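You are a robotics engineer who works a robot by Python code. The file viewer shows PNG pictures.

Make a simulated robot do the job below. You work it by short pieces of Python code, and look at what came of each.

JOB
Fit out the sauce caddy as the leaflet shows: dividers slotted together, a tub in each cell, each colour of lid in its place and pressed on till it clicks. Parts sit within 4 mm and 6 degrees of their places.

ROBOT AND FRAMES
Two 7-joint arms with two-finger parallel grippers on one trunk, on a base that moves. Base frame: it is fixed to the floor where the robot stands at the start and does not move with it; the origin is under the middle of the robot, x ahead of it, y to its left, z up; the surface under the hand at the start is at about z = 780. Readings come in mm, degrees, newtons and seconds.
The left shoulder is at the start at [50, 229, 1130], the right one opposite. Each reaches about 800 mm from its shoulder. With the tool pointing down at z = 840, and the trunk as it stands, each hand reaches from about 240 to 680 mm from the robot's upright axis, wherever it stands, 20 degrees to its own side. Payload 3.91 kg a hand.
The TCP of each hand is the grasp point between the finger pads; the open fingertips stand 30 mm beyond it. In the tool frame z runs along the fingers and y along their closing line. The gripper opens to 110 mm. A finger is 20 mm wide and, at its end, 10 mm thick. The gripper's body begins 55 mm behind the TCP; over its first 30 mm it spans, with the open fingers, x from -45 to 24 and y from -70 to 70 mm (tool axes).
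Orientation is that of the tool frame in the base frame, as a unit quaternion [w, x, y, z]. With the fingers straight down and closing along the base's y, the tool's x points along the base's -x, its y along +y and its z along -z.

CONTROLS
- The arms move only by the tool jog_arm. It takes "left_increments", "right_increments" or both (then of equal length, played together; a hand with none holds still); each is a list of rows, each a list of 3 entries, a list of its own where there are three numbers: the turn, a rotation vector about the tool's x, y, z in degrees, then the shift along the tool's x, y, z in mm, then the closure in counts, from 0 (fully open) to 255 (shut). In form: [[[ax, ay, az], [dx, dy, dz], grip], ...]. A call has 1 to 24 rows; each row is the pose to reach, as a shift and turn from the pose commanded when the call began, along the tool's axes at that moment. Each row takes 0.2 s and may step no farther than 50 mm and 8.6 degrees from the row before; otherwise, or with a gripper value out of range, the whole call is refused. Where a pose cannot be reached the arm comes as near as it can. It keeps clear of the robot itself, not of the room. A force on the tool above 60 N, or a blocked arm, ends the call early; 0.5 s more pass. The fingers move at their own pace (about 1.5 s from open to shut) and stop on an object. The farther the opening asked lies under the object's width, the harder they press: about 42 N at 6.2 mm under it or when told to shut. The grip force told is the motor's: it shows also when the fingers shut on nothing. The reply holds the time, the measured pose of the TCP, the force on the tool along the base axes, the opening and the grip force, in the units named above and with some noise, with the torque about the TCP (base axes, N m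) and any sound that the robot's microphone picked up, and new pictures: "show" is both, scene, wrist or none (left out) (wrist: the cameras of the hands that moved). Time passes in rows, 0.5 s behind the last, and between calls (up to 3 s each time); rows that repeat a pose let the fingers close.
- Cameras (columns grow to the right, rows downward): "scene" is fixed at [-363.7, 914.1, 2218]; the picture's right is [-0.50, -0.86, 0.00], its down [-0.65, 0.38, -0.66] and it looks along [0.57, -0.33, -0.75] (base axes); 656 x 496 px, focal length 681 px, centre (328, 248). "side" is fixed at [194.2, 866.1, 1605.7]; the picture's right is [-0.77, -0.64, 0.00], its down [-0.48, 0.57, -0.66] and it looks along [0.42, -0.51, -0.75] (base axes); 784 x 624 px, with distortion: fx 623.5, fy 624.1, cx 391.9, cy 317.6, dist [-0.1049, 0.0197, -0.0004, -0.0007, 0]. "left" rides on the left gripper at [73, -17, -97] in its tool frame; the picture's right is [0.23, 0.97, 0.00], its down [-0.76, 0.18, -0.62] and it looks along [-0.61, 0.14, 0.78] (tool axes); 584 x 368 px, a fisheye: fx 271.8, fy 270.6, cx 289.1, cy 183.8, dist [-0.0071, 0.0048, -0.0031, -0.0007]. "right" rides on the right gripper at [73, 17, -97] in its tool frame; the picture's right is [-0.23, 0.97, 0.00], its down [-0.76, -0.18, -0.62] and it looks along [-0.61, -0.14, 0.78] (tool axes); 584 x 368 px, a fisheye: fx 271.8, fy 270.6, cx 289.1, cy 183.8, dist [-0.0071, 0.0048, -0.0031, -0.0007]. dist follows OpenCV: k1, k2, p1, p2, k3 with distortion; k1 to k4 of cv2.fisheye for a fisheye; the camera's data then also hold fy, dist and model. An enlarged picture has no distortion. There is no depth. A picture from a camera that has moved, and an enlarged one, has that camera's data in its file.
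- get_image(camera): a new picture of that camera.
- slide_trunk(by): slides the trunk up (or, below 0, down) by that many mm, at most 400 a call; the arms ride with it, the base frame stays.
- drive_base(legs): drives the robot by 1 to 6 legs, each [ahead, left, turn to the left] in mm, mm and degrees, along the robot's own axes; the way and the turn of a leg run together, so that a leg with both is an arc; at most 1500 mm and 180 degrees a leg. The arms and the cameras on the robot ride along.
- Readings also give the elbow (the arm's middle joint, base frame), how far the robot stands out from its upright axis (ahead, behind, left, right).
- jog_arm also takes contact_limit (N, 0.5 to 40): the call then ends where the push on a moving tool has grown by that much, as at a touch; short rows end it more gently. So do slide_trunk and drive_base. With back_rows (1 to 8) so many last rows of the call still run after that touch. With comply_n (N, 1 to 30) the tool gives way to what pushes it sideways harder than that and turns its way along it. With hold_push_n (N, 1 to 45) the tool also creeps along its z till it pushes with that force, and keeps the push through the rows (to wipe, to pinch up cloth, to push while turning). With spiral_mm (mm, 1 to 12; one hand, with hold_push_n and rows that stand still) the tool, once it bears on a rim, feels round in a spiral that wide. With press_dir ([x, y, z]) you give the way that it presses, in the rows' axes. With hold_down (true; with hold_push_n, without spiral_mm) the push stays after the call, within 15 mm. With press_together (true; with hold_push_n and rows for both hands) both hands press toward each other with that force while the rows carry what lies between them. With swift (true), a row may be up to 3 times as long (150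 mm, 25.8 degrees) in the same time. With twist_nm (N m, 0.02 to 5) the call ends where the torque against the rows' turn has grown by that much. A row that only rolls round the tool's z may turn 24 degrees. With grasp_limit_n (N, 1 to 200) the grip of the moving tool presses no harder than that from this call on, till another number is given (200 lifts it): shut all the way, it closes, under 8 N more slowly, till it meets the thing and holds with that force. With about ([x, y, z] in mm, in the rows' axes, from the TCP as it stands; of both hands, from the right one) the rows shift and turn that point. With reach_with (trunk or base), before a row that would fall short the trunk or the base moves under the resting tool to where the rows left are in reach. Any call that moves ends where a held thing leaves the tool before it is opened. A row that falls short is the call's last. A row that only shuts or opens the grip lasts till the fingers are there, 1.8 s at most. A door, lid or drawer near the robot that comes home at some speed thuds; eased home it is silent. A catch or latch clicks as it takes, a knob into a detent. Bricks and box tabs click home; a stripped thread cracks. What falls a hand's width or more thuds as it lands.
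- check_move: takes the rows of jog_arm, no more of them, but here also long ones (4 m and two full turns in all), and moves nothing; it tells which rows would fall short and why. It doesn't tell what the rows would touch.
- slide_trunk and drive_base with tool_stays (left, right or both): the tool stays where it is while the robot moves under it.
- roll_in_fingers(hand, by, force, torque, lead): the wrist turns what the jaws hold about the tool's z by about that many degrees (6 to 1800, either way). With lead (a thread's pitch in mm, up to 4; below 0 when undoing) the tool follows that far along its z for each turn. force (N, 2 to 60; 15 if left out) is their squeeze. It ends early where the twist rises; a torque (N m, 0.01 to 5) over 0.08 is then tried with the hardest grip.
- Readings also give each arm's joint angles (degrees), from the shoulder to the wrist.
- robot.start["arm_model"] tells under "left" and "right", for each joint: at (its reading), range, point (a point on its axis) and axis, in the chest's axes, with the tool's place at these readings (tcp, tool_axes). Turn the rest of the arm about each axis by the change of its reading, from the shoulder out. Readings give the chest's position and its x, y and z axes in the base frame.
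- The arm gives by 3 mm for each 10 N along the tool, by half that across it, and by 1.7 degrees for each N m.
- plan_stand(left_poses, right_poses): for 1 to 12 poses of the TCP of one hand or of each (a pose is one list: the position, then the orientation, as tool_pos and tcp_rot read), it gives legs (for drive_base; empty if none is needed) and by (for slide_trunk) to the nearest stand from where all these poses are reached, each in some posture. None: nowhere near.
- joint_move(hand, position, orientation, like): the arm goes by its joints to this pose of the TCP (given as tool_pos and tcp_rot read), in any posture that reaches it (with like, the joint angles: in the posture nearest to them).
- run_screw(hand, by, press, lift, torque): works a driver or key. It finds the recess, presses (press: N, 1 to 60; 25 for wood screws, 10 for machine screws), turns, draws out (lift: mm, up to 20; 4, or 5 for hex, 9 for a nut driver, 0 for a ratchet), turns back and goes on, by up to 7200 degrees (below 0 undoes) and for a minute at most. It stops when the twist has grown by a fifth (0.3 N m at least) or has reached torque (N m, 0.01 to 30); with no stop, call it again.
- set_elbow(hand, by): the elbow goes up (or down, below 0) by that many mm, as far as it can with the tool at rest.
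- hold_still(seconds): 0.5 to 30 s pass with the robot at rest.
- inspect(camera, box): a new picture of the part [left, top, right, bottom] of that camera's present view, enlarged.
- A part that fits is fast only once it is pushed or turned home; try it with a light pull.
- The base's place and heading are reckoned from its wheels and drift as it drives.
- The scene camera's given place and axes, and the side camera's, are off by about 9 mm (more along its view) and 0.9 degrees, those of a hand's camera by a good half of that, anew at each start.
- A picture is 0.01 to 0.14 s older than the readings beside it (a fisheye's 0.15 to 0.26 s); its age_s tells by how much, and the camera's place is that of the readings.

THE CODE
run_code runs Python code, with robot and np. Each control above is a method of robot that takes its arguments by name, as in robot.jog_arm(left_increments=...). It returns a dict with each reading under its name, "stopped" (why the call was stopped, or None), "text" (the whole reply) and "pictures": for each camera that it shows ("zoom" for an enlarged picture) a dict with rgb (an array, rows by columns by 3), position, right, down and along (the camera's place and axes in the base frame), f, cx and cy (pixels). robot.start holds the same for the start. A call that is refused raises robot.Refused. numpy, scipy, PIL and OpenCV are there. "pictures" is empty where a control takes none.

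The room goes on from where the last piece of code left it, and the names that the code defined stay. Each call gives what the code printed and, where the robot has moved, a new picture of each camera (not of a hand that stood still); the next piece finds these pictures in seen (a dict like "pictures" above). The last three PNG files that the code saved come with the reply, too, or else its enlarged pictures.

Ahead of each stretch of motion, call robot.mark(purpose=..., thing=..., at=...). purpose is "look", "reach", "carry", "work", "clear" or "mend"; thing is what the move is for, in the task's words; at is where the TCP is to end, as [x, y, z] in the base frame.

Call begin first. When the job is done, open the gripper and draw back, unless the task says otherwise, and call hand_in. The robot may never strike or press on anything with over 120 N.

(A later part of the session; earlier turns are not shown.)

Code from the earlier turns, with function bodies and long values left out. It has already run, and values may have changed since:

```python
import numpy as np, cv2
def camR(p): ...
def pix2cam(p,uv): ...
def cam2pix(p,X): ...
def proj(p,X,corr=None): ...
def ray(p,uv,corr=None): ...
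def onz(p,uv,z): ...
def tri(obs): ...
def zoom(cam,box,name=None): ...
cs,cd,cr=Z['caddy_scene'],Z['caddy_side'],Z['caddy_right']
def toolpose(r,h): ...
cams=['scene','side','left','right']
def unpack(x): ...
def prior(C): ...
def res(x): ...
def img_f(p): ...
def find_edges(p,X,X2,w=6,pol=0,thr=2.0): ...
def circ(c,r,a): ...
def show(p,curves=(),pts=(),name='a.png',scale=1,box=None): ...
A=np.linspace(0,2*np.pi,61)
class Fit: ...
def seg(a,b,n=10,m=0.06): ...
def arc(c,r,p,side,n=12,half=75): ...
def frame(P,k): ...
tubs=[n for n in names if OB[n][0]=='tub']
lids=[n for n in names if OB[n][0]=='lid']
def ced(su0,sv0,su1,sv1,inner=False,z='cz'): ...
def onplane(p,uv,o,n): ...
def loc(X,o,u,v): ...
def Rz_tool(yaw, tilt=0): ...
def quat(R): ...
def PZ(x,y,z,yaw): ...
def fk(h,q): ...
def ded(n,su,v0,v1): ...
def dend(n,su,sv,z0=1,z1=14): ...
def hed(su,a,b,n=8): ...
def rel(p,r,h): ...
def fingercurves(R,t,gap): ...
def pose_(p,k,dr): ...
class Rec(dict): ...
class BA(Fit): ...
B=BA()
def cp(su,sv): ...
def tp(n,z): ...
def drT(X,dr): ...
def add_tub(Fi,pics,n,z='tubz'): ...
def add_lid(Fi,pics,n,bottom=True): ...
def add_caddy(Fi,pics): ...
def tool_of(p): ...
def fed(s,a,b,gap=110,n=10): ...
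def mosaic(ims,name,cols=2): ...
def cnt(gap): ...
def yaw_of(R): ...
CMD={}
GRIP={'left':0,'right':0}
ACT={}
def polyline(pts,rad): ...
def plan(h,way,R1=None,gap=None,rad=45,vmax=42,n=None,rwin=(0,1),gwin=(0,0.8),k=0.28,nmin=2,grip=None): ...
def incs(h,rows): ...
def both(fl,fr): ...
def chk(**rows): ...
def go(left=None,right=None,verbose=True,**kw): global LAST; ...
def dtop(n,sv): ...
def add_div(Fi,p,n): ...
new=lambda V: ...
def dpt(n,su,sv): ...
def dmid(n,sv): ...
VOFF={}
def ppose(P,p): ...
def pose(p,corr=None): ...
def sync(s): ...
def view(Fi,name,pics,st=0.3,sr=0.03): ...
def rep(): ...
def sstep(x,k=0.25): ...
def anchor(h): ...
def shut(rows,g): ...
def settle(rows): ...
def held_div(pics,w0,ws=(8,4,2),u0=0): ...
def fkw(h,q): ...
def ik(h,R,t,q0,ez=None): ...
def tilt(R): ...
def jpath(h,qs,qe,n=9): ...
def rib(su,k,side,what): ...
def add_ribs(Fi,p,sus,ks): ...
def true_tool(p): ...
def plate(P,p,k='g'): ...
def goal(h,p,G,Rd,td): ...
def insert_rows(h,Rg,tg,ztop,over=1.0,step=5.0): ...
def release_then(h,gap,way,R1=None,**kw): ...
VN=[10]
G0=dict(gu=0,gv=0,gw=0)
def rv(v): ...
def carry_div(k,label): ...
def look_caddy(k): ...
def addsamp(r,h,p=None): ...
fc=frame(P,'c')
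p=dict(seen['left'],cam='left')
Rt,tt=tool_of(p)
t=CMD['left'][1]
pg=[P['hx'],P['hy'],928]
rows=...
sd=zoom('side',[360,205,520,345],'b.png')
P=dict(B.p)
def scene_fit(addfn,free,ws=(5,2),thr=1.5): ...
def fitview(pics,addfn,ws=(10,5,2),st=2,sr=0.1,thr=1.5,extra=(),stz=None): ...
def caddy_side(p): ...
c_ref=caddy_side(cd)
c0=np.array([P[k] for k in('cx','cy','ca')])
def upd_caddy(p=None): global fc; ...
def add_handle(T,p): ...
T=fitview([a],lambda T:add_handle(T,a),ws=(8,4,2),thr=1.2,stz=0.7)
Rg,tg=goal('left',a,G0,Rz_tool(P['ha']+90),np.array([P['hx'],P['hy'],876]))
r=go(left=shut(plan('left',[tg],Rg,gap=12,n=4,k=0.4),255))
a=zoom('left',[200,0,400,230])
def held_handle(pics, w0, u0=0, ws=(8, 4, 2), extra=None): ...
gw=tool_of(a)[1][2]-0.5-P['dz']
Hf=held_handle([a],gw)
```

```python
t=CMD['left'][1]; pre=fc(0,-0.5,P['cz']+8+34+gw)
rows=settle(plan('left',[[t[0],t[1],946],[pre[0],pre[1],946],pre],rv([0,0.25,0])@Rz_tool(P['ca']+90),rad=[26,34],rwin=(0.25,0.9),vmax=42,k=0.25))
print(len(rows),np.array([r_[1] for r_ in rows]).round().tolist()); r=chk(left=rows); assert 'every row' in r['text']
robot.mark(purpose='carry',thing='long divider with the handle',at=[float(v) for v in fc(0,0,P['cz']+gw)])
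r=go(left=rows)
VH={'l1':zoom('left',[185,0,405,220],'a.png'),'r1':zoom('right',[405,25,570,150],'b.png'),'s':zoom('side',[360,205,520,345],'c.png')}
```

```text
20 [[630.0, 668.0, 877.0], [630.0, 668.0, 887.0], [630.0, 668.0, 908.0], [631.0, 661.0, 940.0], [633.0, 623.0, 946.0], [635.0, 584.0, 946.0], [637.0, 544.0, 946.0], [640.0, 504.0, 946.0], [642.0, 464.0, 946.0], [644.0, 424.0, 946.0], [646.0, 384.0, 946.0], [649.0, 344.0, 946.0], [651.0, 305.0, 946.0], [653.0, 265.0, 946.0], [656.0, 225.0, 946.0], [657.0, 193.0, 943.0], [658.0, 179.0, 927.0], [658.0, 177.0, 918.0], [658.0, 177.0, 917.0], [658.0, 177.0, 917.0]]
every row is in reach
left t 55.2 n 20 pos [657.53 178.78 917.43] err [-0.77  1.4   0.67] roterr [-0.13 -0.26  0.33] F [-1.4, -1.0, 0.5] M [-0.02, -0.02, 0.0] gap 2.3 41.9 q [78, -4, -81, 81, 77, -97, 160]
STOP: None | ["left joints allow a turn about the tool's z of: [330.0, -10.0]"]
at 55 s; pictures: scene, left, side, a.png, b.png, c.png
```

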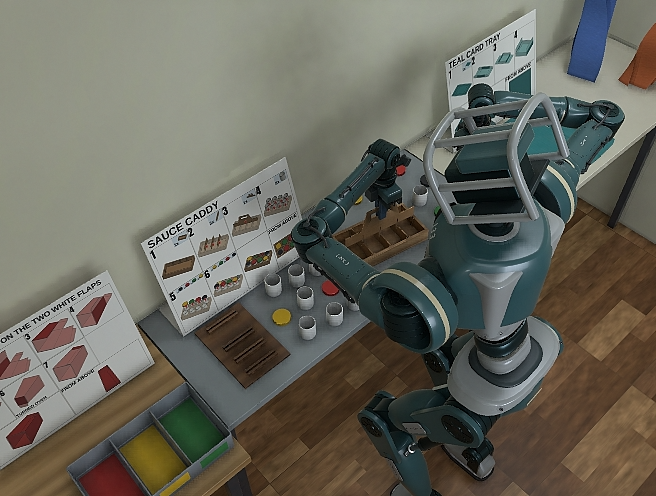

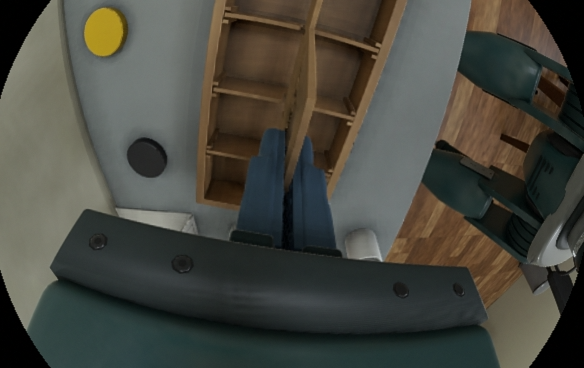

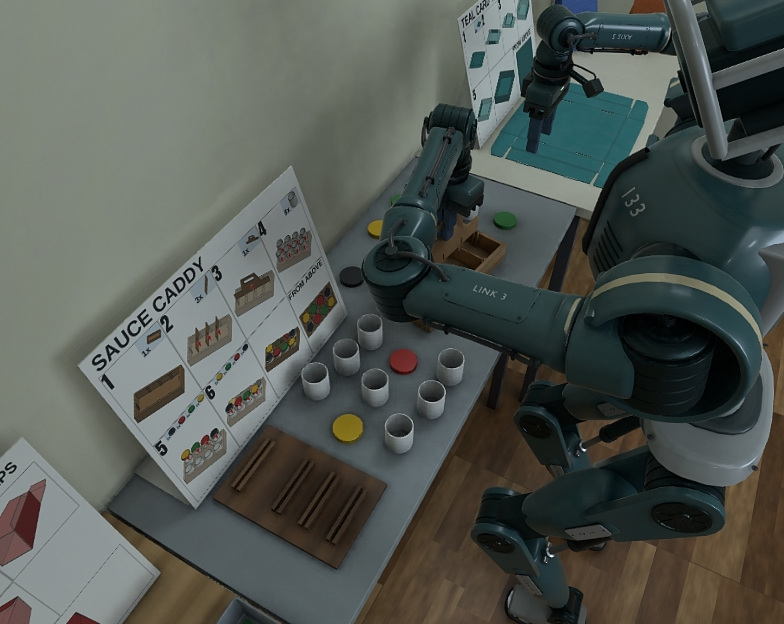

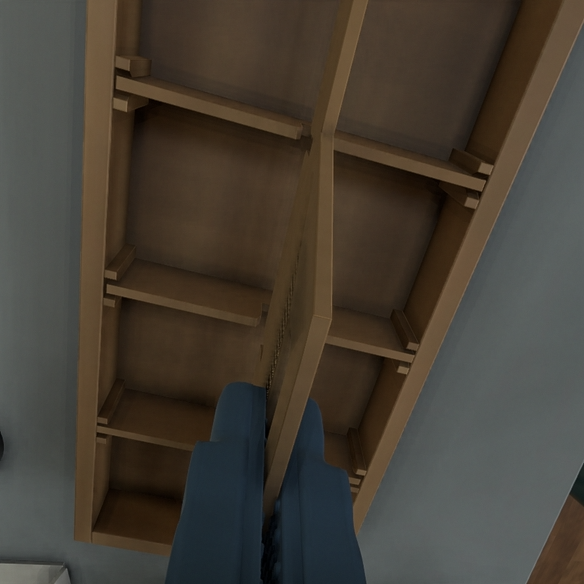

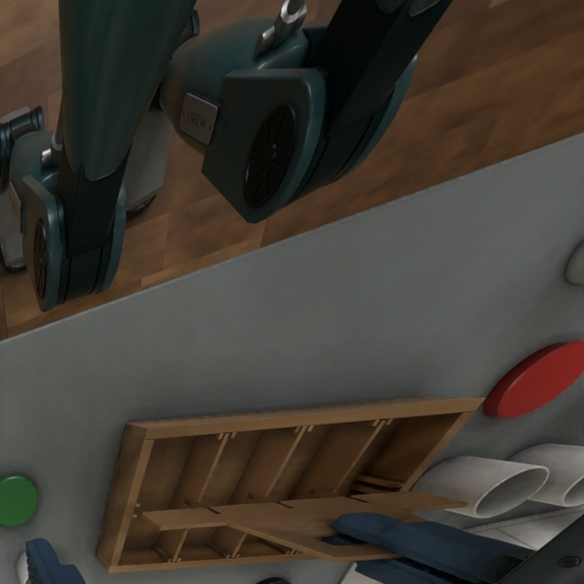

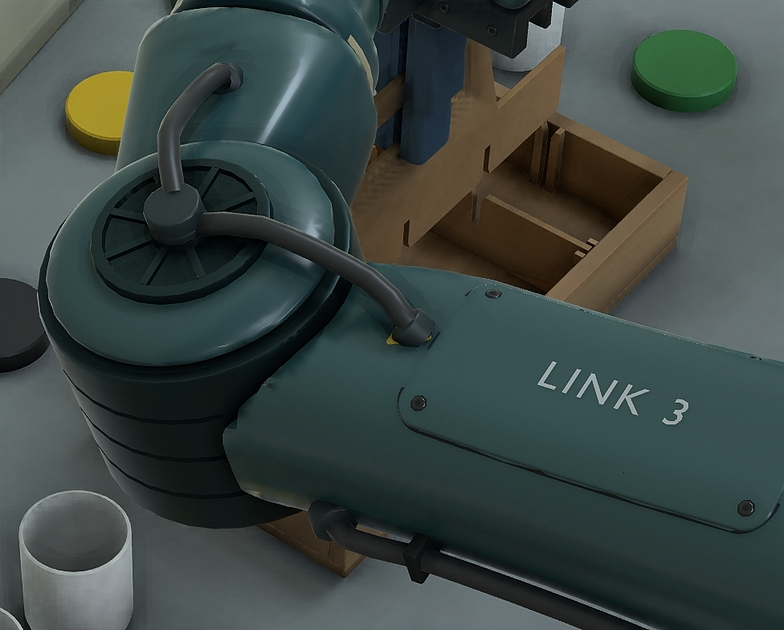

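```python
a=VH['l1']; VH['c']=zoom('scene',[325,180,440,280]); VH['r2']=zoom('right',[410,55,480,130]); VH['r3']=zoom('right',[480,60,565,140])
T=fitview([a],lambda T:add_caddy(T,[a]),ws=(10,5))
add_ribs(T,a,[-1,1],[-1,0,1]); T.run((4,2),thr=1.5); print(VOFF[a['view']]); im1=T.draw(a,'a.png',1)
Hf=held_handle([a],gw,u0=Hf.p['gu'])
print('true',true_tool(a)[1],'read',tool_of(a)[1],'cmd',CMD['left'][1],'caddy',P['cx'],P['cy'])
Rg,tg=goal('left',a,Hf.p,Rz_tool(P['ca']+90),fc(0,0,P['cz']))
rp=[VH[k] for k in('r1','r2','r3')]
Tr=fitview(rp,lambda T:add_caddy(T,rp),ws=(5,2))
pl=plate(Hf.p,a); ht,hb,hh=P['ht'],P['hb'],P['hz']-P['dz']
def outline(v): return np.array([pl(*q) for q in [(109,v,34),(112,v,28),(112,v,0),(hb,v,0),(ht,v,-hh),(-ht,v,-hh),(-hb,v,0),(-112,v,0),(-112,v,28),(-109,v,34),(109,v,34)]])
cur=[outline(1.5)]+[np.array([pl(k*57.15-1.9,1.5,34),pl(k*57.15-1.9,1.5,17),pl(k*57.15+1.9,1.5,17),pl(k*57.15+1.9,1.5,34)]) for k in(-1,0,1)]
mosaic([im1,show(VH['r2'],cur),show(VH['r3'],cur),show(VH['c'],cur),show(VH['s'],cur,box=(300,0,784,400))],'a.png',3)
```

```text
n 57 median px 0.22 in1px 0.98
view [-0.36 -1.31 -0.09 -0.03 -0.   -0.15] sd [0.36 0.47 0.15]
n 152 median px 0.11 in1px 0.98
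[-0.32 -1.87 -0.01  0.03  0.01 -0.15]
n 65 median px 0.27 in1px 0.95
{'gu': (-0.76, 0.12), 'gv': (0.46, 0.18), 'gw': (56.16, 0.38), 'gr': (0.01, 0.1), 'gp': (0.13, 0.13), 'gq': (-0.05, 0.14)}
true [657.38 177.   917.45] read [657.53 178.78 917.43] cmd [658.3  177.38 916.76] caddy 658.2889939224025 177.88006528516868
correction [  1.4    0.   -42.49] [ 0.24  0.01 -0.23]
n 203 median px 0.17 in1px 0.91
view [-1.42  1.9   0.32 -0.   -0.07 -0.12] sd [0.37 0.15 0.45]
at 55 s; pictures: a.png
```

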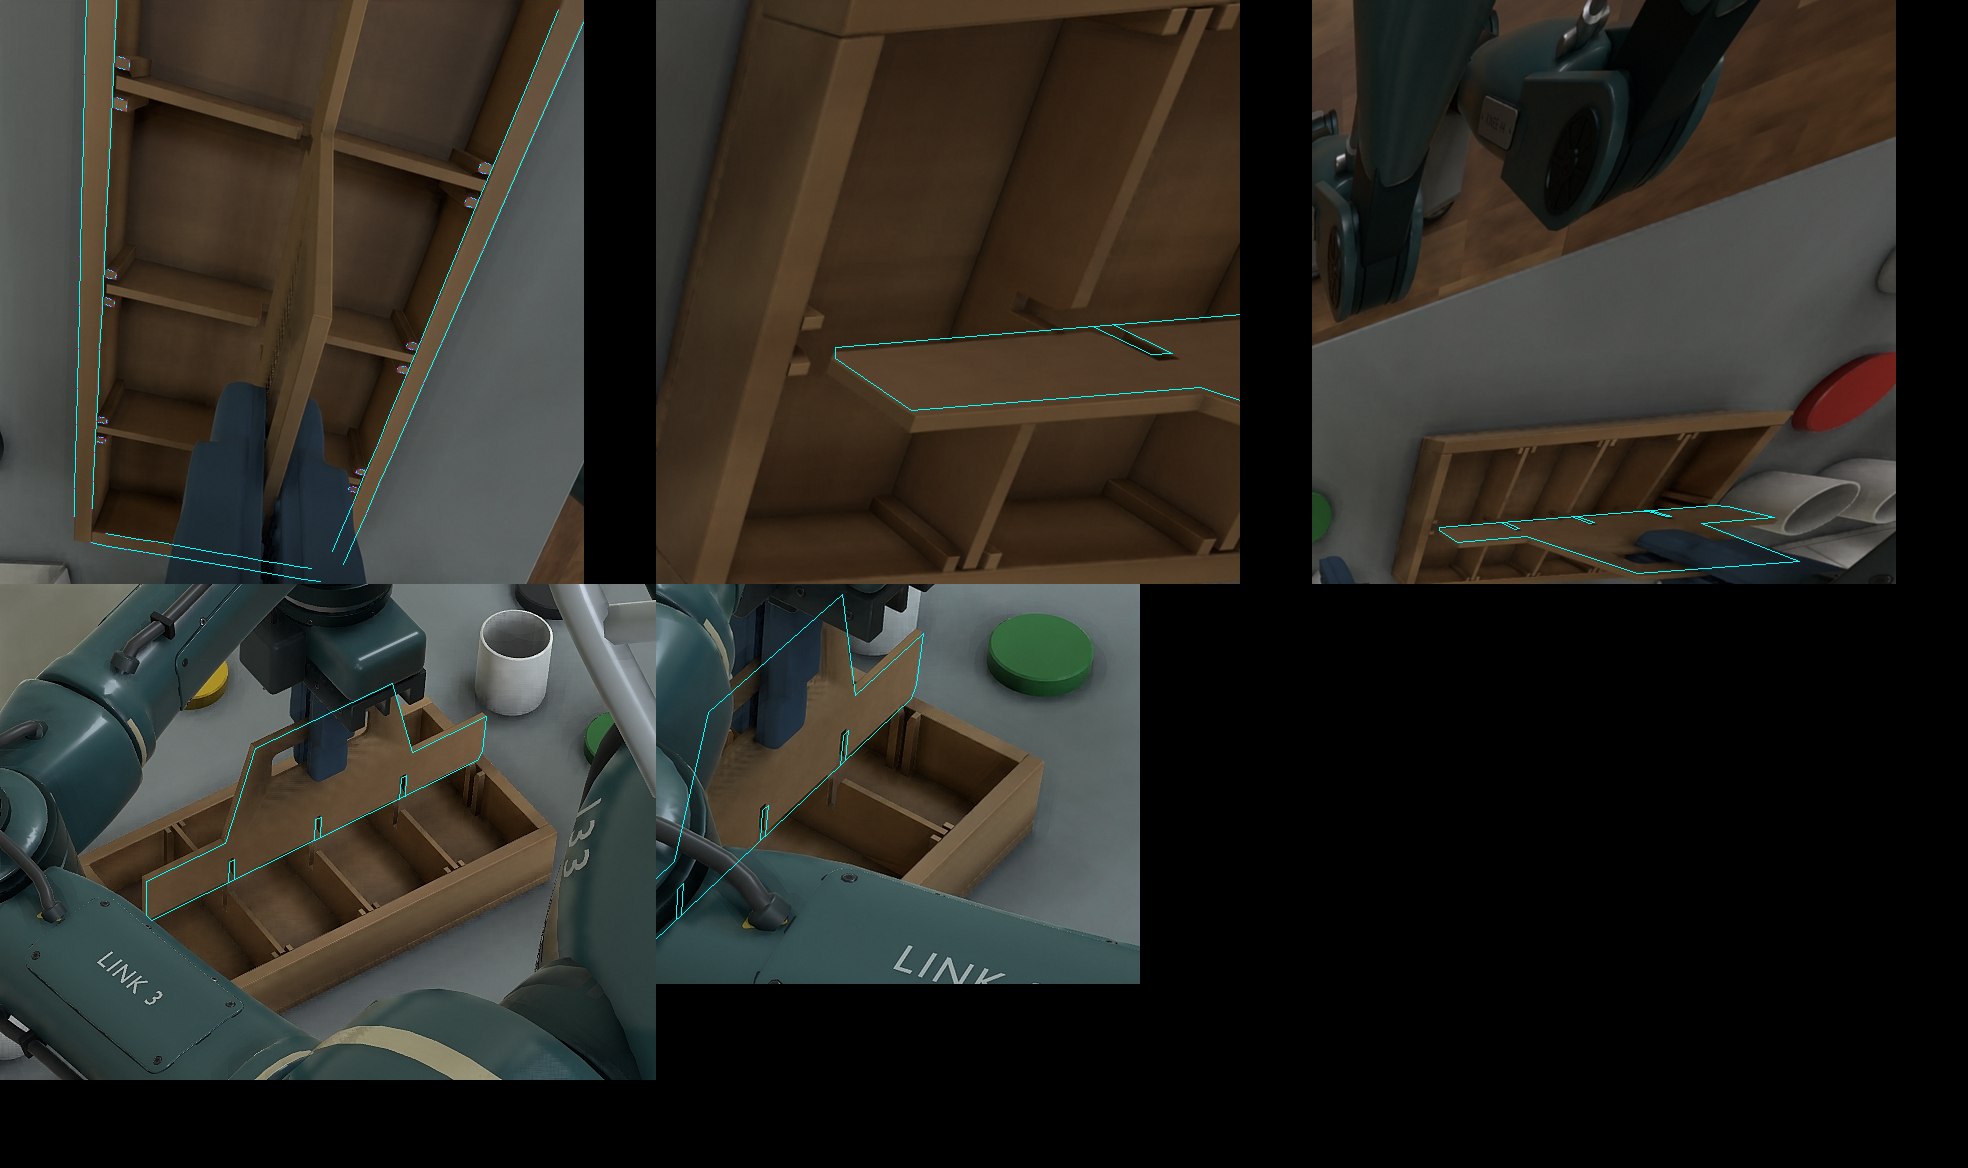

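```python
tg[0]-=0.4; tg[1]-=0.2
robot.mark(purpose='carry',thing='long divider with the handle',at=[float(v) for v in tg])
r=go(left=insert_rows('left',Rg,tg,tg[2]+38,over=0.3,step=4.5),contact_limit=8)
VH2={'l1':zoom('left',[185,0,405,220],'a.png'),'r1':zoom('right',[405,25,500,150],'b.png'),'c':zoom('scene',[325,185,440,285],'c.png')}
```

```text
left t 57.9 n 11 pos [658.46 177.67 873.95] err [-0.84  0.49 -0.01] roterr [-0.08  0.18  0.01] F [0.5, 0.9, 1.4] M [-0.12, -0.04, 0.03] gap 2.3 41.9 q [74, -5, -84, 79, 74, -94, 158]
STOP: None | ["left joints allow a turn about the tool's z of: [330.0, -10.0]"]
at 58 s; pictures: scene, left, side, a.png, b.png, c.png
```

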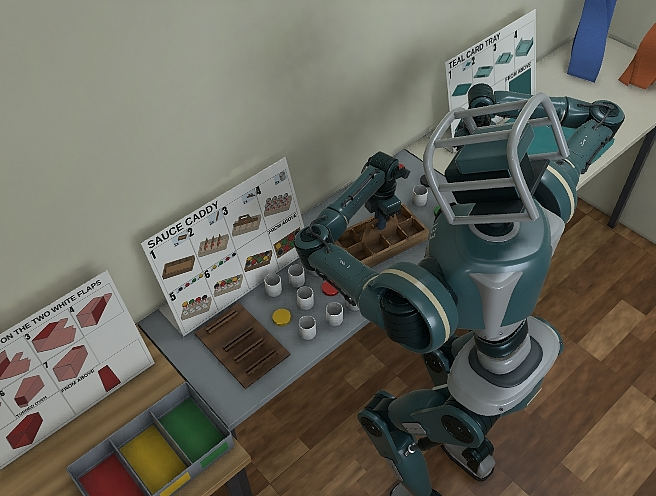

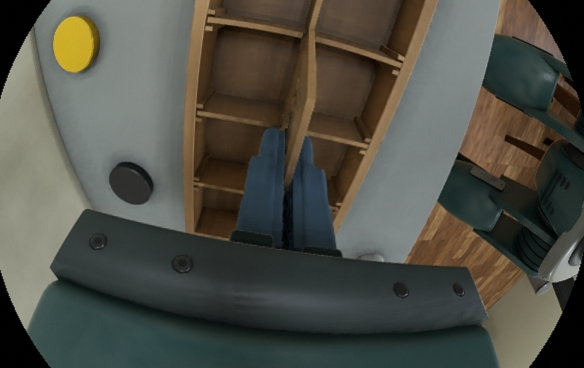

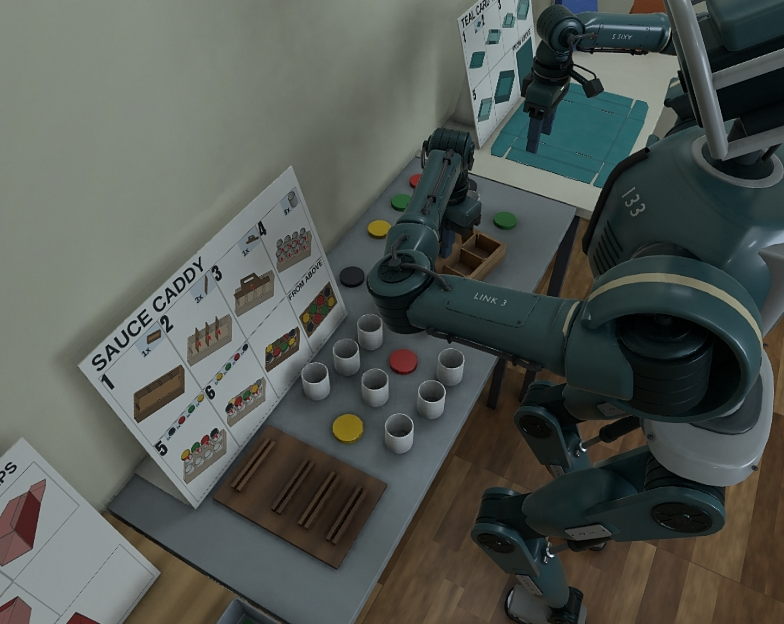

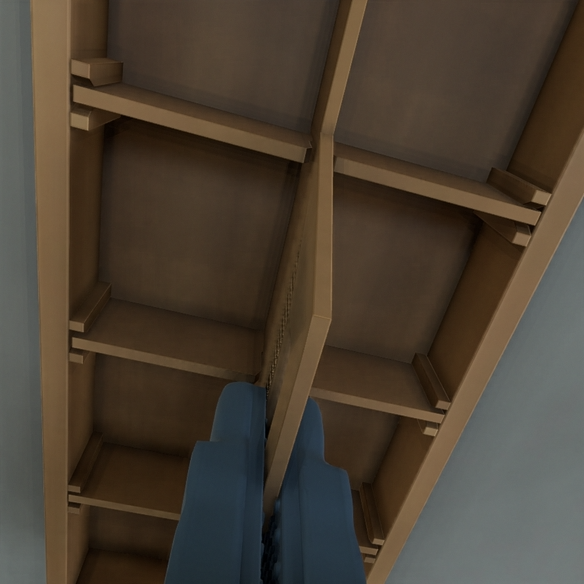

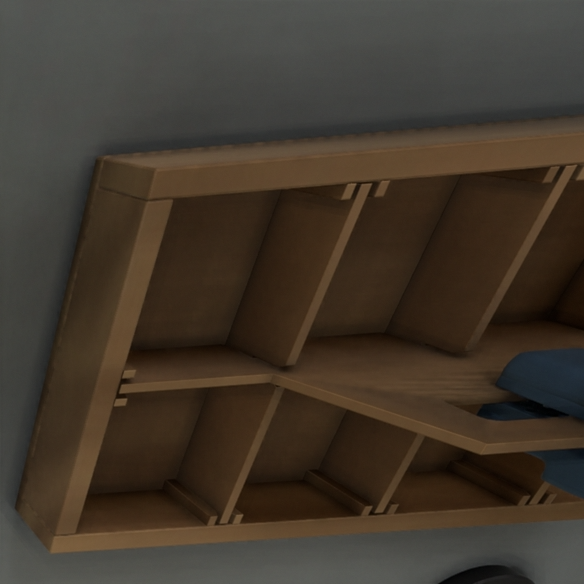

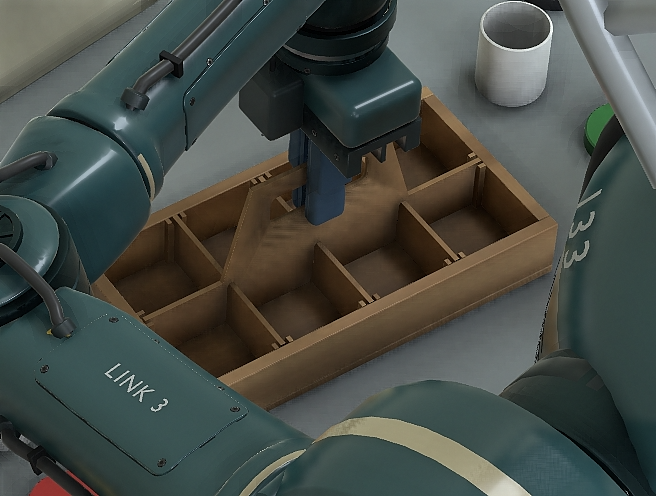

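```python
print({n:(round(P[n+'x'],1),round(P[n+'y'],1)) for n in tubs+lids},P['tubz'],P['lidz'],P['T'])
zr=zoom('right',[405,25,500,150]); ACT['right']=tool_of(zr); print('right',ACT['right'][1],CMD['right'][1]); anchor('right')
VOFFS=[-85.7-1.3,-28.6-1.0,28.6+1.0,85.7+1.3]
def cell(row,k,z=0): return fc(row*28.5,VOFFS[k],z)
ZG=P['tubz']-10.5+30   # TCP height for gripping a tub on the table
TUBG=cnt(38.2)
def grow(h,gap,g):  # rows helper: plan as if the fingers were at gap
    pass
t=CMD['left'][1].copy(); R0=CMD['left'][0]
def Lrows(n):
    g0=GRIP['left']; GRIP['left']=cnt(16)
    rows=plan('left',[[t[0],t[1],935],[P['t1x'],P['t1y']-25,935],[P['t1x'],P['t1y'],890],[P['t1x'],P['t1y'],ZG]],Rz_tool(P['ca']),gap=55,rad=[25,45,20],rwin=(0.15,0.85),gwin=(0.25,0.7),n=n,k=0.25)
    GRIP['left']=g0; return rows
def Rrows(n): return plan('right',[[P['t0x'],P['t0y'],905],[P['t0x'],P['t0y'],ZG]],Rz_tool(P['ca']),gap=58,rad=40,n=n,rwin=(0,0.7))
mv=both(Lrows,Rrows)
mv['left']=shut([(R0,t-[0,0,1.3],255),(R0,t-[0,0,1.3],cnt(16))]+mv['left'],TUBG)
mv['right']=shut([(CMD['right'][0],CMD['right'][1],GRIP['right'])]*2+mv['right'],TUBG)
print(len(mv['left']),[(np.round(r_[1]).astype(int).tolist(),round(yaw_of(r_[0])),r_[2]) for r_ in mv['left']]); r=chk(**mv)
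```

```text
{'t1': (660.7, 375.8), 't2': (654.3, 441.2), 't3': (659.0, 508.0), 't4': (578.6, 456.5), 't5': (511.8, 348.0), 't6': (497.1, 417.6), 't7': (496.5, 496.1), 't0': (730.4, -9.0), 'r2': (587.0, 376.2), 'y2': (570.2, 530.8), 'g2': (657.2, -38.8), 'k2': (786.1, -80.8), 'r1': (872.7, -28.8), 'g1': (857.0, 52.8), 'y1': (837.1, 149.4), 'k1': (788.1, 284.4)} 827.0162901769476 788.1120420320846 779.0357778304273
right [640.51 -90.96 985.37] [640.13 -87.82 984.  ]
23 [([659, 177, 873], 91, 255), ([659, 177, 873], 91, 218), ([659, 177, 875], 91, 218), ([659, 177, 879], 91, 218), ([659, 177, 889], 91, 218), ([659, 177, 906], 90, 218), ([659, 181, 926], 86, 218), ([659, 199, 935], 78, 208), ([660, 220, 935], 70, 198), ([660, 240, 935], 62, 188), ([660, 261, 935], 54, 178), ([660, 282, 935], 46, 168), ([660, 303, 935], 38, 158), ([660, 324, 934], 30, 148), ([661, 344, 929], 22, 138), ([661, 361, 916], 14, 128), ([661, 371, 898], 6, 128), ([661, 375, 879], 2, 128), ([661, 376, 862], 1, 128), ([661, 376, 852], 1, 128), ([661, 376, 847], 1, 128), ([661, 376, 847], 1, 128), ([661, 376, 847], 1, 166)]
every row is in reach
at 58 s; pictures: scene, side, 144_zoom.png
```

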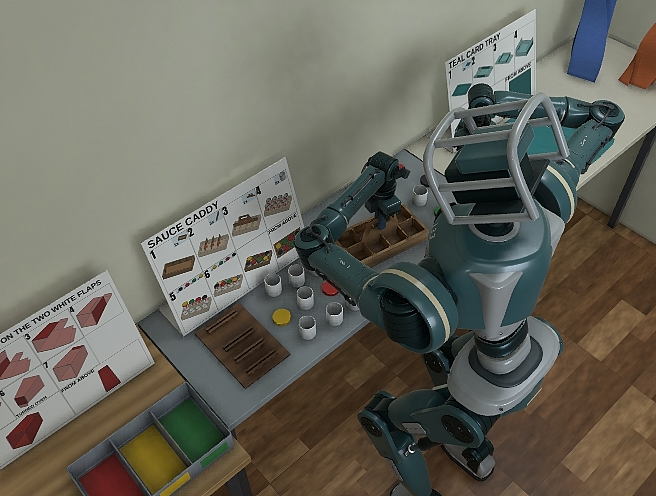

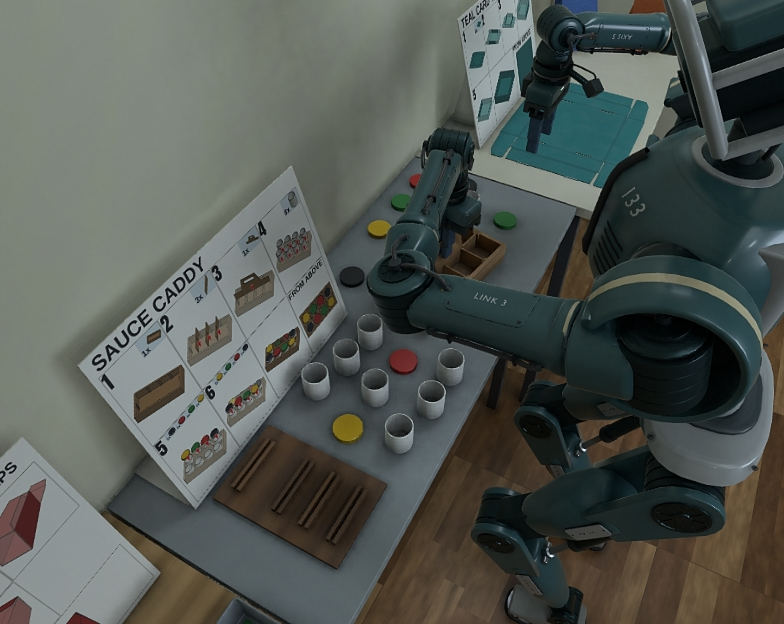

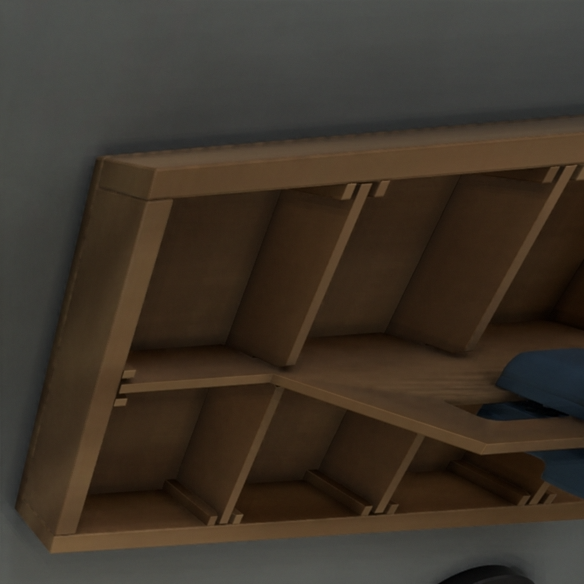

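```python
robot.mark(purpose='reach',thing='tubs, one for each hand',at=[P['t1x'],P['t1y'],ZG])
r=go(**mv)
sd=zoom('side',[360,205,520,345],'a.png')
TL=zoom('left',[205,60,375,230],'b.png'); TR=zoom('right',[205,60,375,230],'c.png')
```

```text
left t 63.8 n 23 pos [661.07 374.85 847.27] err [ 0.37 -0.98  0.76] roterr [ 0.04 -0.05  0.09] F [0.0, -0.5, -0.6] M [0.01, 0.02, 0.01] gap 40.4 11.6 q [74, 26, -87, 94, 76, -87, 54]
right t 63.8 n 23 pos [730.68  -7.01 845.57] err [ 0.28  2.   -0.95] roterr [-0.12  0.28  0.09] F [0.3, 0.4, -0.4] M [0.03, 0.0, -0.01] gap 40.4 12.4 q [78, 64, -94, 107, -99, 78, -122]
STOP: None | ["left joints allow a turn about the tool's z of: [220.0, -120.0]", "right joints allow a turn about the tool's z of: [290.0, -50.0]"]
at 64 s; pictures: scene, right, left, side, a.png, b.png, c.png
```

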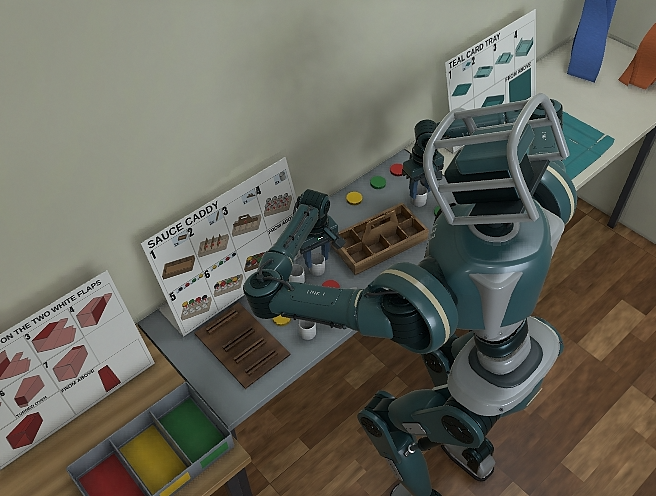

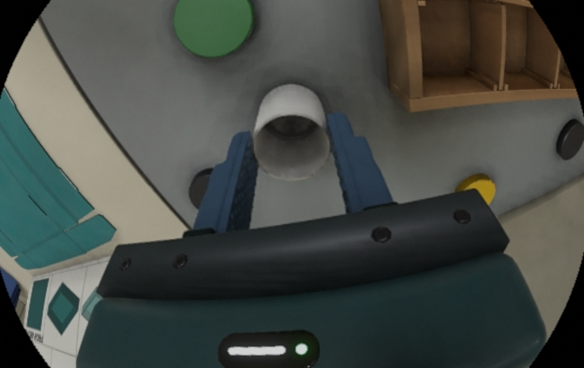

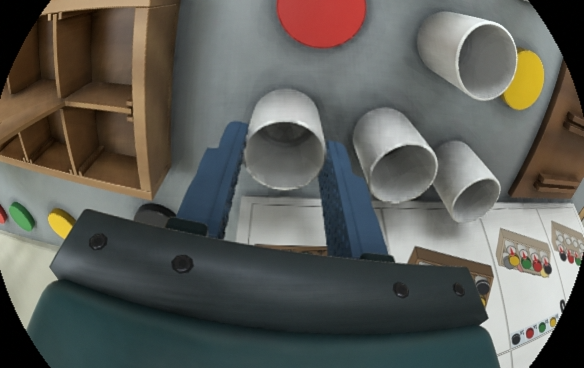

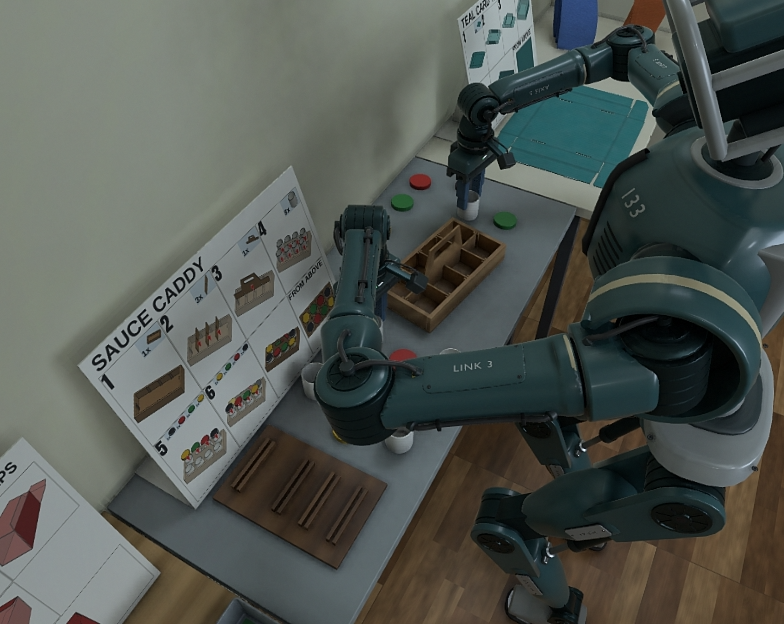

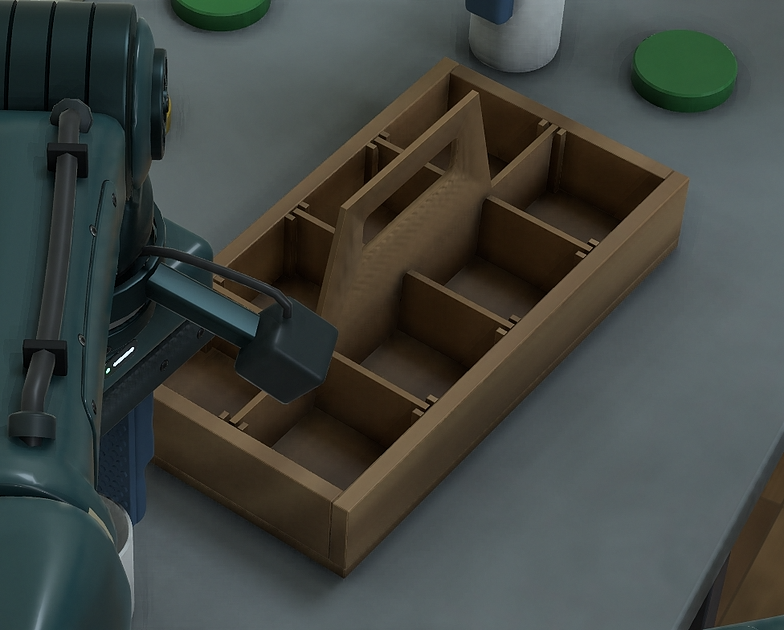

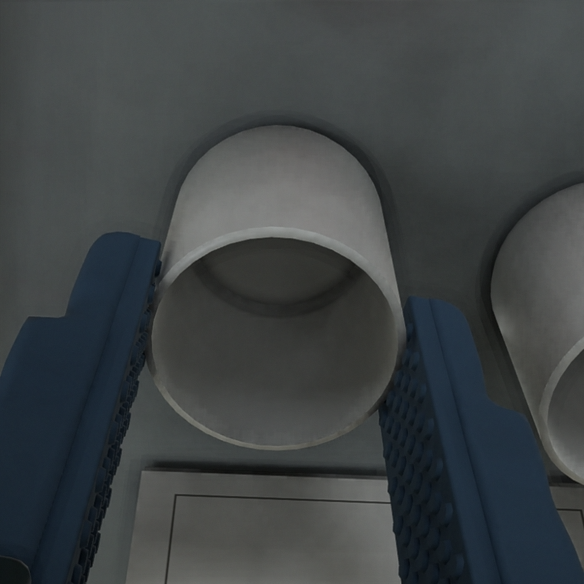

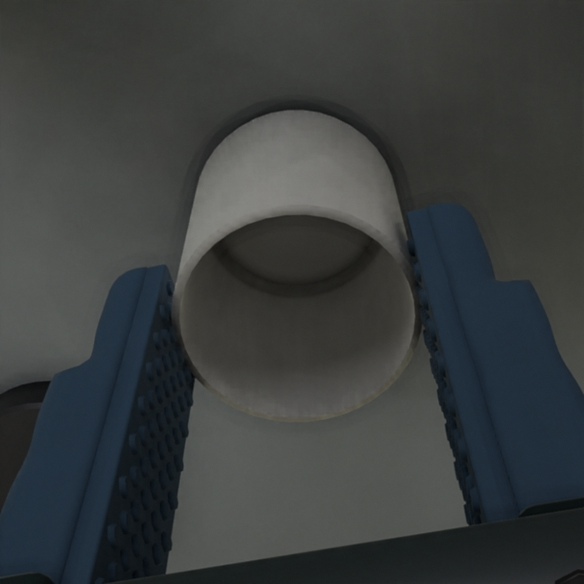

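```python
def rimfn(rk,w,a0,a1,n=16):
    def fn(Q,p):
        pl=plate(Q,p); a=np.radians(np.linspace(a0,a1,n)); r=Q[rk] if isinstance(rk,str) else rk
        o=pl(0,0,w); ex=pl(1,0,w)-o; ey=pl(0,1,w)-o
        f=lambda a:o+r*np.cos(a)[:,None]*ex+r*np.sin(a)[:,None]*ey
        return f(a),f(a+1e-3)
    return fn
def held_tub(p,w0,ws=(22,10,4,2),name=None):
    Hf=BA()
    for n,v,s in (('gu',0,3),('gv',0,1),('gw',w0,1.0),('gr',0,0.5),('gp',0,0.7),('gq',0,0),('ro',P['tubr'],0),('ri',P['tubri'],0)): Hf.par(n,v,s)
    Hf.edge([p],rimfn('ri',0,-75,75,20),pol=0); Hf.edge([p],rimfn('ro',0,115,245,16))
    def sil(s):
        def fn(Q,p):
            pl=plate(Q,p); o=pl(0,0,0); c=pose(p)[1]-o; cx,cy=c@(pl(1,0,0)-o),c@(pl(0,1,0)-o)
            a=np.arctan2(cy,cx)+s*np.arccos(21/np.hypot(cx,cy)); return seg(pl(P['tubr']*np.cos(a),P['tubr']*np.sin(a),12),pl(P['tubr']*np.cos(a),P['tubr']*np.sin(a),42),8)
        return fn
    Hf.edge([p],sil(1)); Hf.edge([p],sil(-1))
    Hf.run(ws,thr=1.5); Hf.rep(['gu','gv','gw','gr','gp']); return Hf
HL=held_tub(TL,tool_of(TL)[1][2]-P['tubz']); HR=held_tub(TR,tool_of(TR)[1][2]-P['tubz'])
mosaic([HL.draw(TL,'a.png',1),HR.draw(TR,'a.png',1)],'a.png')
upd_caddy(sd)
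zr=zoom('right',[375,0,560,120],'b.png'); zg=zoom('right',[165,0,265,70]); T=fitview([zr,zg],lambda T:(add_caddy(T,[zr]),add_lid(T,[zg],'g2'))); print(true_tool(zr)[1],CMD['right'][1])
```

```text
n 51 median px 0.09 in1px 0.96
{'gu': (0.97, 0.07), 'gv': (0.0, 0.04), 'gw': (18.89, 0.11), 'gr': (0.06, 0.09), 'gp': (0.36, 0.13)}
n 51 median px 0.12 in1px 0.92
{'gu': (-0.21, 0.07), 'gv': (-0.01, 0.04), 'gw': (18.0, 0.13), 'gr': (-0.13, 0.1), 'gp': (0.05, 0.14)}
n 101 median px 0.19 in1px 0.97
caddy [658.01 177.73   1.05] moved [-0.98 -0.67 -0.08]
n 59 median px 0.31 in1px 0.88
view [ 0.07 -0.73 -0.39 -0.14  0.06  0.1 ] sd [0.26 0.24 0.09]
[730.67  -7.86 845.13] [730.41  -9.01 846.52]
at 64 s; pictures: a.png, b.png
```

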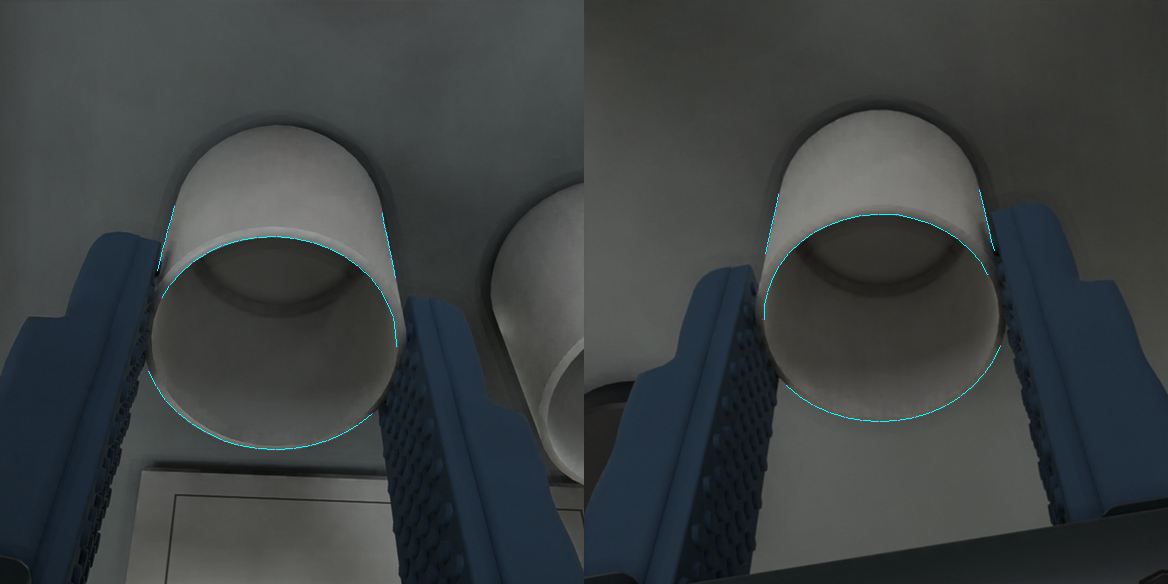

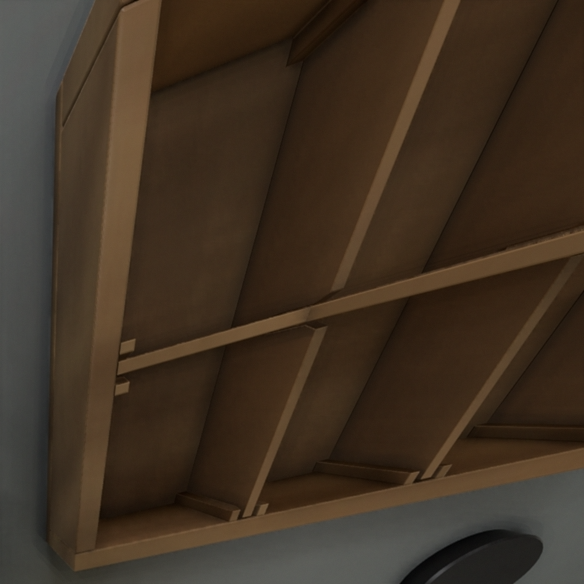

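```python
CMD['right']=(CMD['right'][0],CMD['right'][1]+[0.3,1.1,-1.0])
RIM=P['cz']-34+48
BIAS={'left':np.array([-0.4,-0.1,0.4]),'right':np.zeros(3)}   # true minus commanded, at the caddy
RB={'left':rv([0.05,0.25,0]),'right':rv([0.15,-0.25,-0.1])}
def place_rows(h,row,k,H,via=(),zt=912,n=None,over=0.6):
    R=Rz_tool(P['ca']); t=CMD[h][1]; G=H.p
    tg=cell(row,k,RIM)-R@np.array([G['gu'],G['gv'],G['gw']])-BIAS[h]-[0,0,over]
    way=[[t[0],t[1],zt]]+[[v[0],v[1],zt] for v in via]+[[tg[0],tg[1],zt],tg]
    return plan(h,way,RB[h]@R,rad=[20]+[50]*len(via)+[20],n=n,vmax=40,k=0.3),tg
rows,tg=place_rows('right',1,0,HR,n=13)
print([np.round(r_[1]).astype(int).tolist() for r_ in rows]); r=chk(right=rows); assert 'every row' in r['text']
robot.mark(purpose='carry',thing='tub for the far right cell',at=[float(v) for v in tg])
r=go(right=rows)
def check_tub(h,row,k,H,name='a.png'):
    a=zoom(h,[170,0,410,240]); b=zoom(h,[60,0,260,220]); c=zoom(h,[320,0,520,220])
    T=fitview([a,b,c],lambda T:(add_caddy(T,[a,b,c])),ws=(10,5,2))
    Hf=held_tub(a,H.p['gw']); o=plate(Hf.p,a)(0,0,0); ca=np.radians(P['ca']); d=o-fc(0,0,0)
    u,v=d[0]*np.cos(ca)+d[1]*np.sin(ca),-d[0]*np.sin(ca)+d[1]*np.cos(ca)
    print('tub in caddy: du %.1f dv %.1f (from aim %.1f) rim z %.1f'%(u-row*28.5,v-[-85.7,-28.6,28.6,85.7][k],v-VOFFS[k],o[2]),'true-cmd',true_tool(a)[1]-CMD[h][1])
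    mosaic([T.draw(q,name,1) for q in (b,a,c)],name,3); return u,v
check_tub('right',1,0,HR)
```

```text
[[731, -8, 847], [731, -8, 855], [731, -8, 872], [731, -8, 895], [725, 6, 912], [715, 28, 912], [705, 51, 912], [696, 73, 912], [688, 90, 900], [688, 91, 877], [688, 91, 859], [688, 91, 851], [688, 91, 850]]
every row is in reach
right t 66.6 n 13 pos [689.66  92.43 851.03] err [1.79 1.16 0.83] roterr [ 0.31  0.05 -0.13] F [0.4, 1.0, 2.7] M [0.01, 0.0, 0.0] gap 40.4 12.6 q [79, 51, -94, 113, -101, 81, -102]
STOP: None | ["right joints allow a turn about the tool's z of: [280.0, -70.0]"]
n 83 median px 0.24 in1px 0.76
view [-1.91 -0.47  3.06 -0.13 -0.02  0.01] sd [0.24 0.19 0.18]
n 51 median px 0.07 in1px 0.98
{'gu': (-0.23, 0.11), 'gv': (-0.05, 0.06), 'gw': (17.98, 0.2), 'gr': (-0.17, 0.15), 'gp': (0.23, 0.22)}
tub in caddy: du 0.0 dv -0.8 (from aim 0.5) rim z 836.2 true-cmd [-0.09  0.47  3.94]
at 67 s; pictures: scene, right, side, a.png
```

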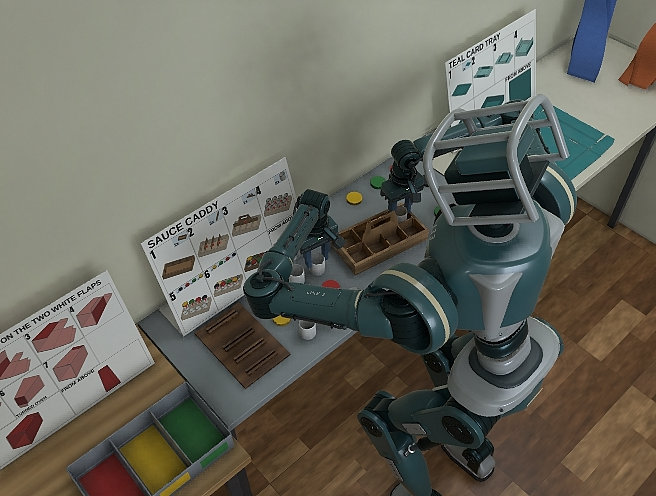

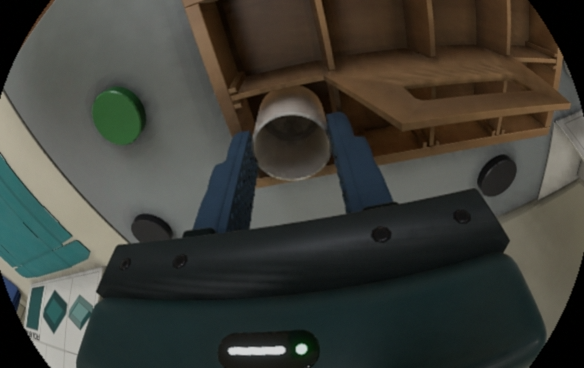

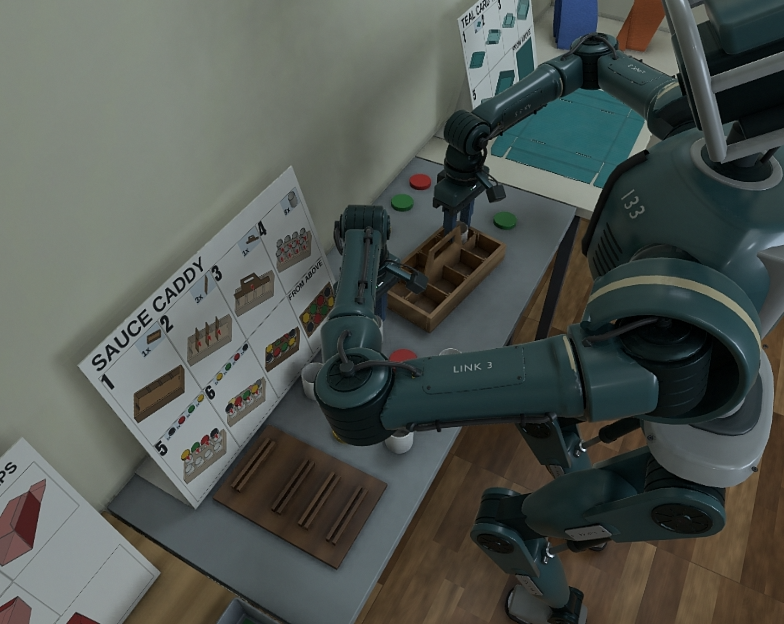

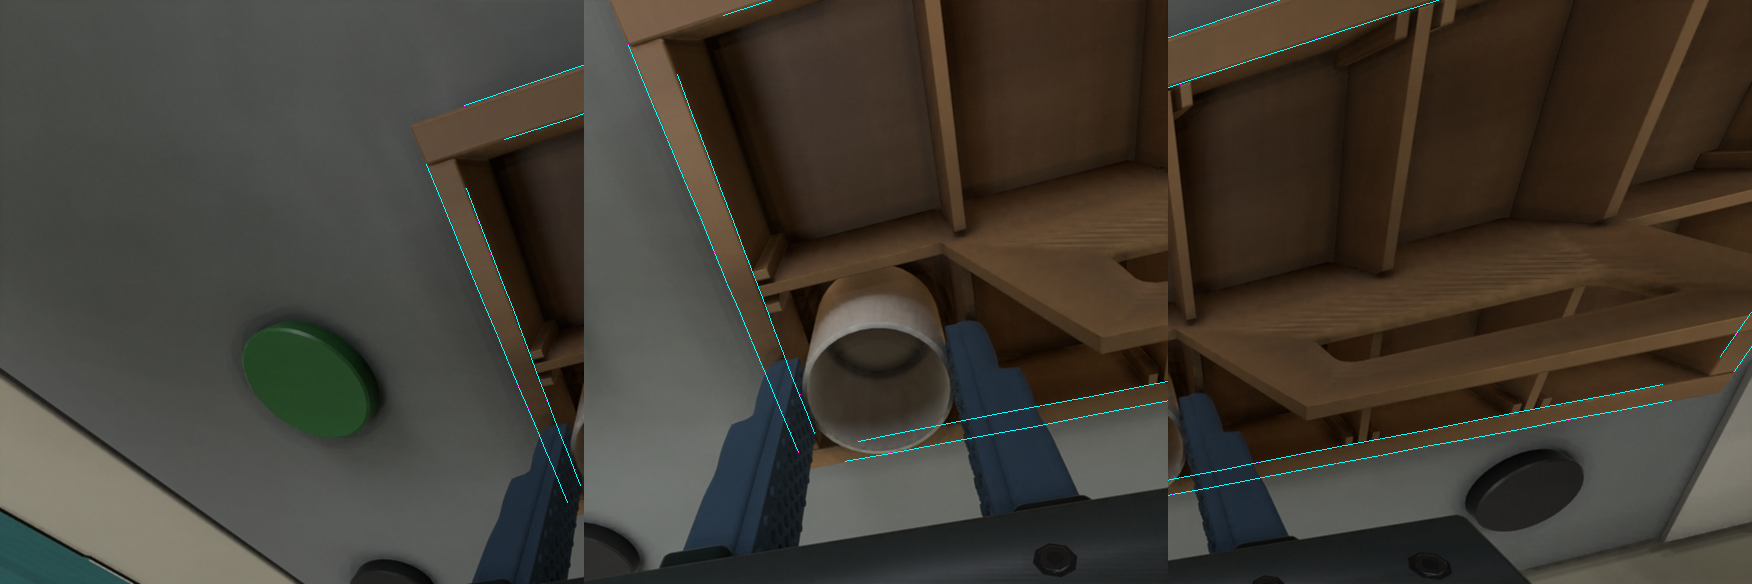

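```python
s1=zoom('side',[420,185,520,275]); s2=zoom('scene',[365,180,440,245])
Rr_,tr_=ACT['right']; o=tr_+Rr_@[HR.p['gu'],0,HR.p['gw']]; print(o,cell(1,0,RIM))
c1=[circ(cell(1,0,RIM),21,A)]
mosaic([show(s1,c1),show(s2,c1)],'a.png')
```

```text
[689.94  92.58 833.03] [688.09  91.26 832.8 ]
at 67 s; pictures: a.png
```

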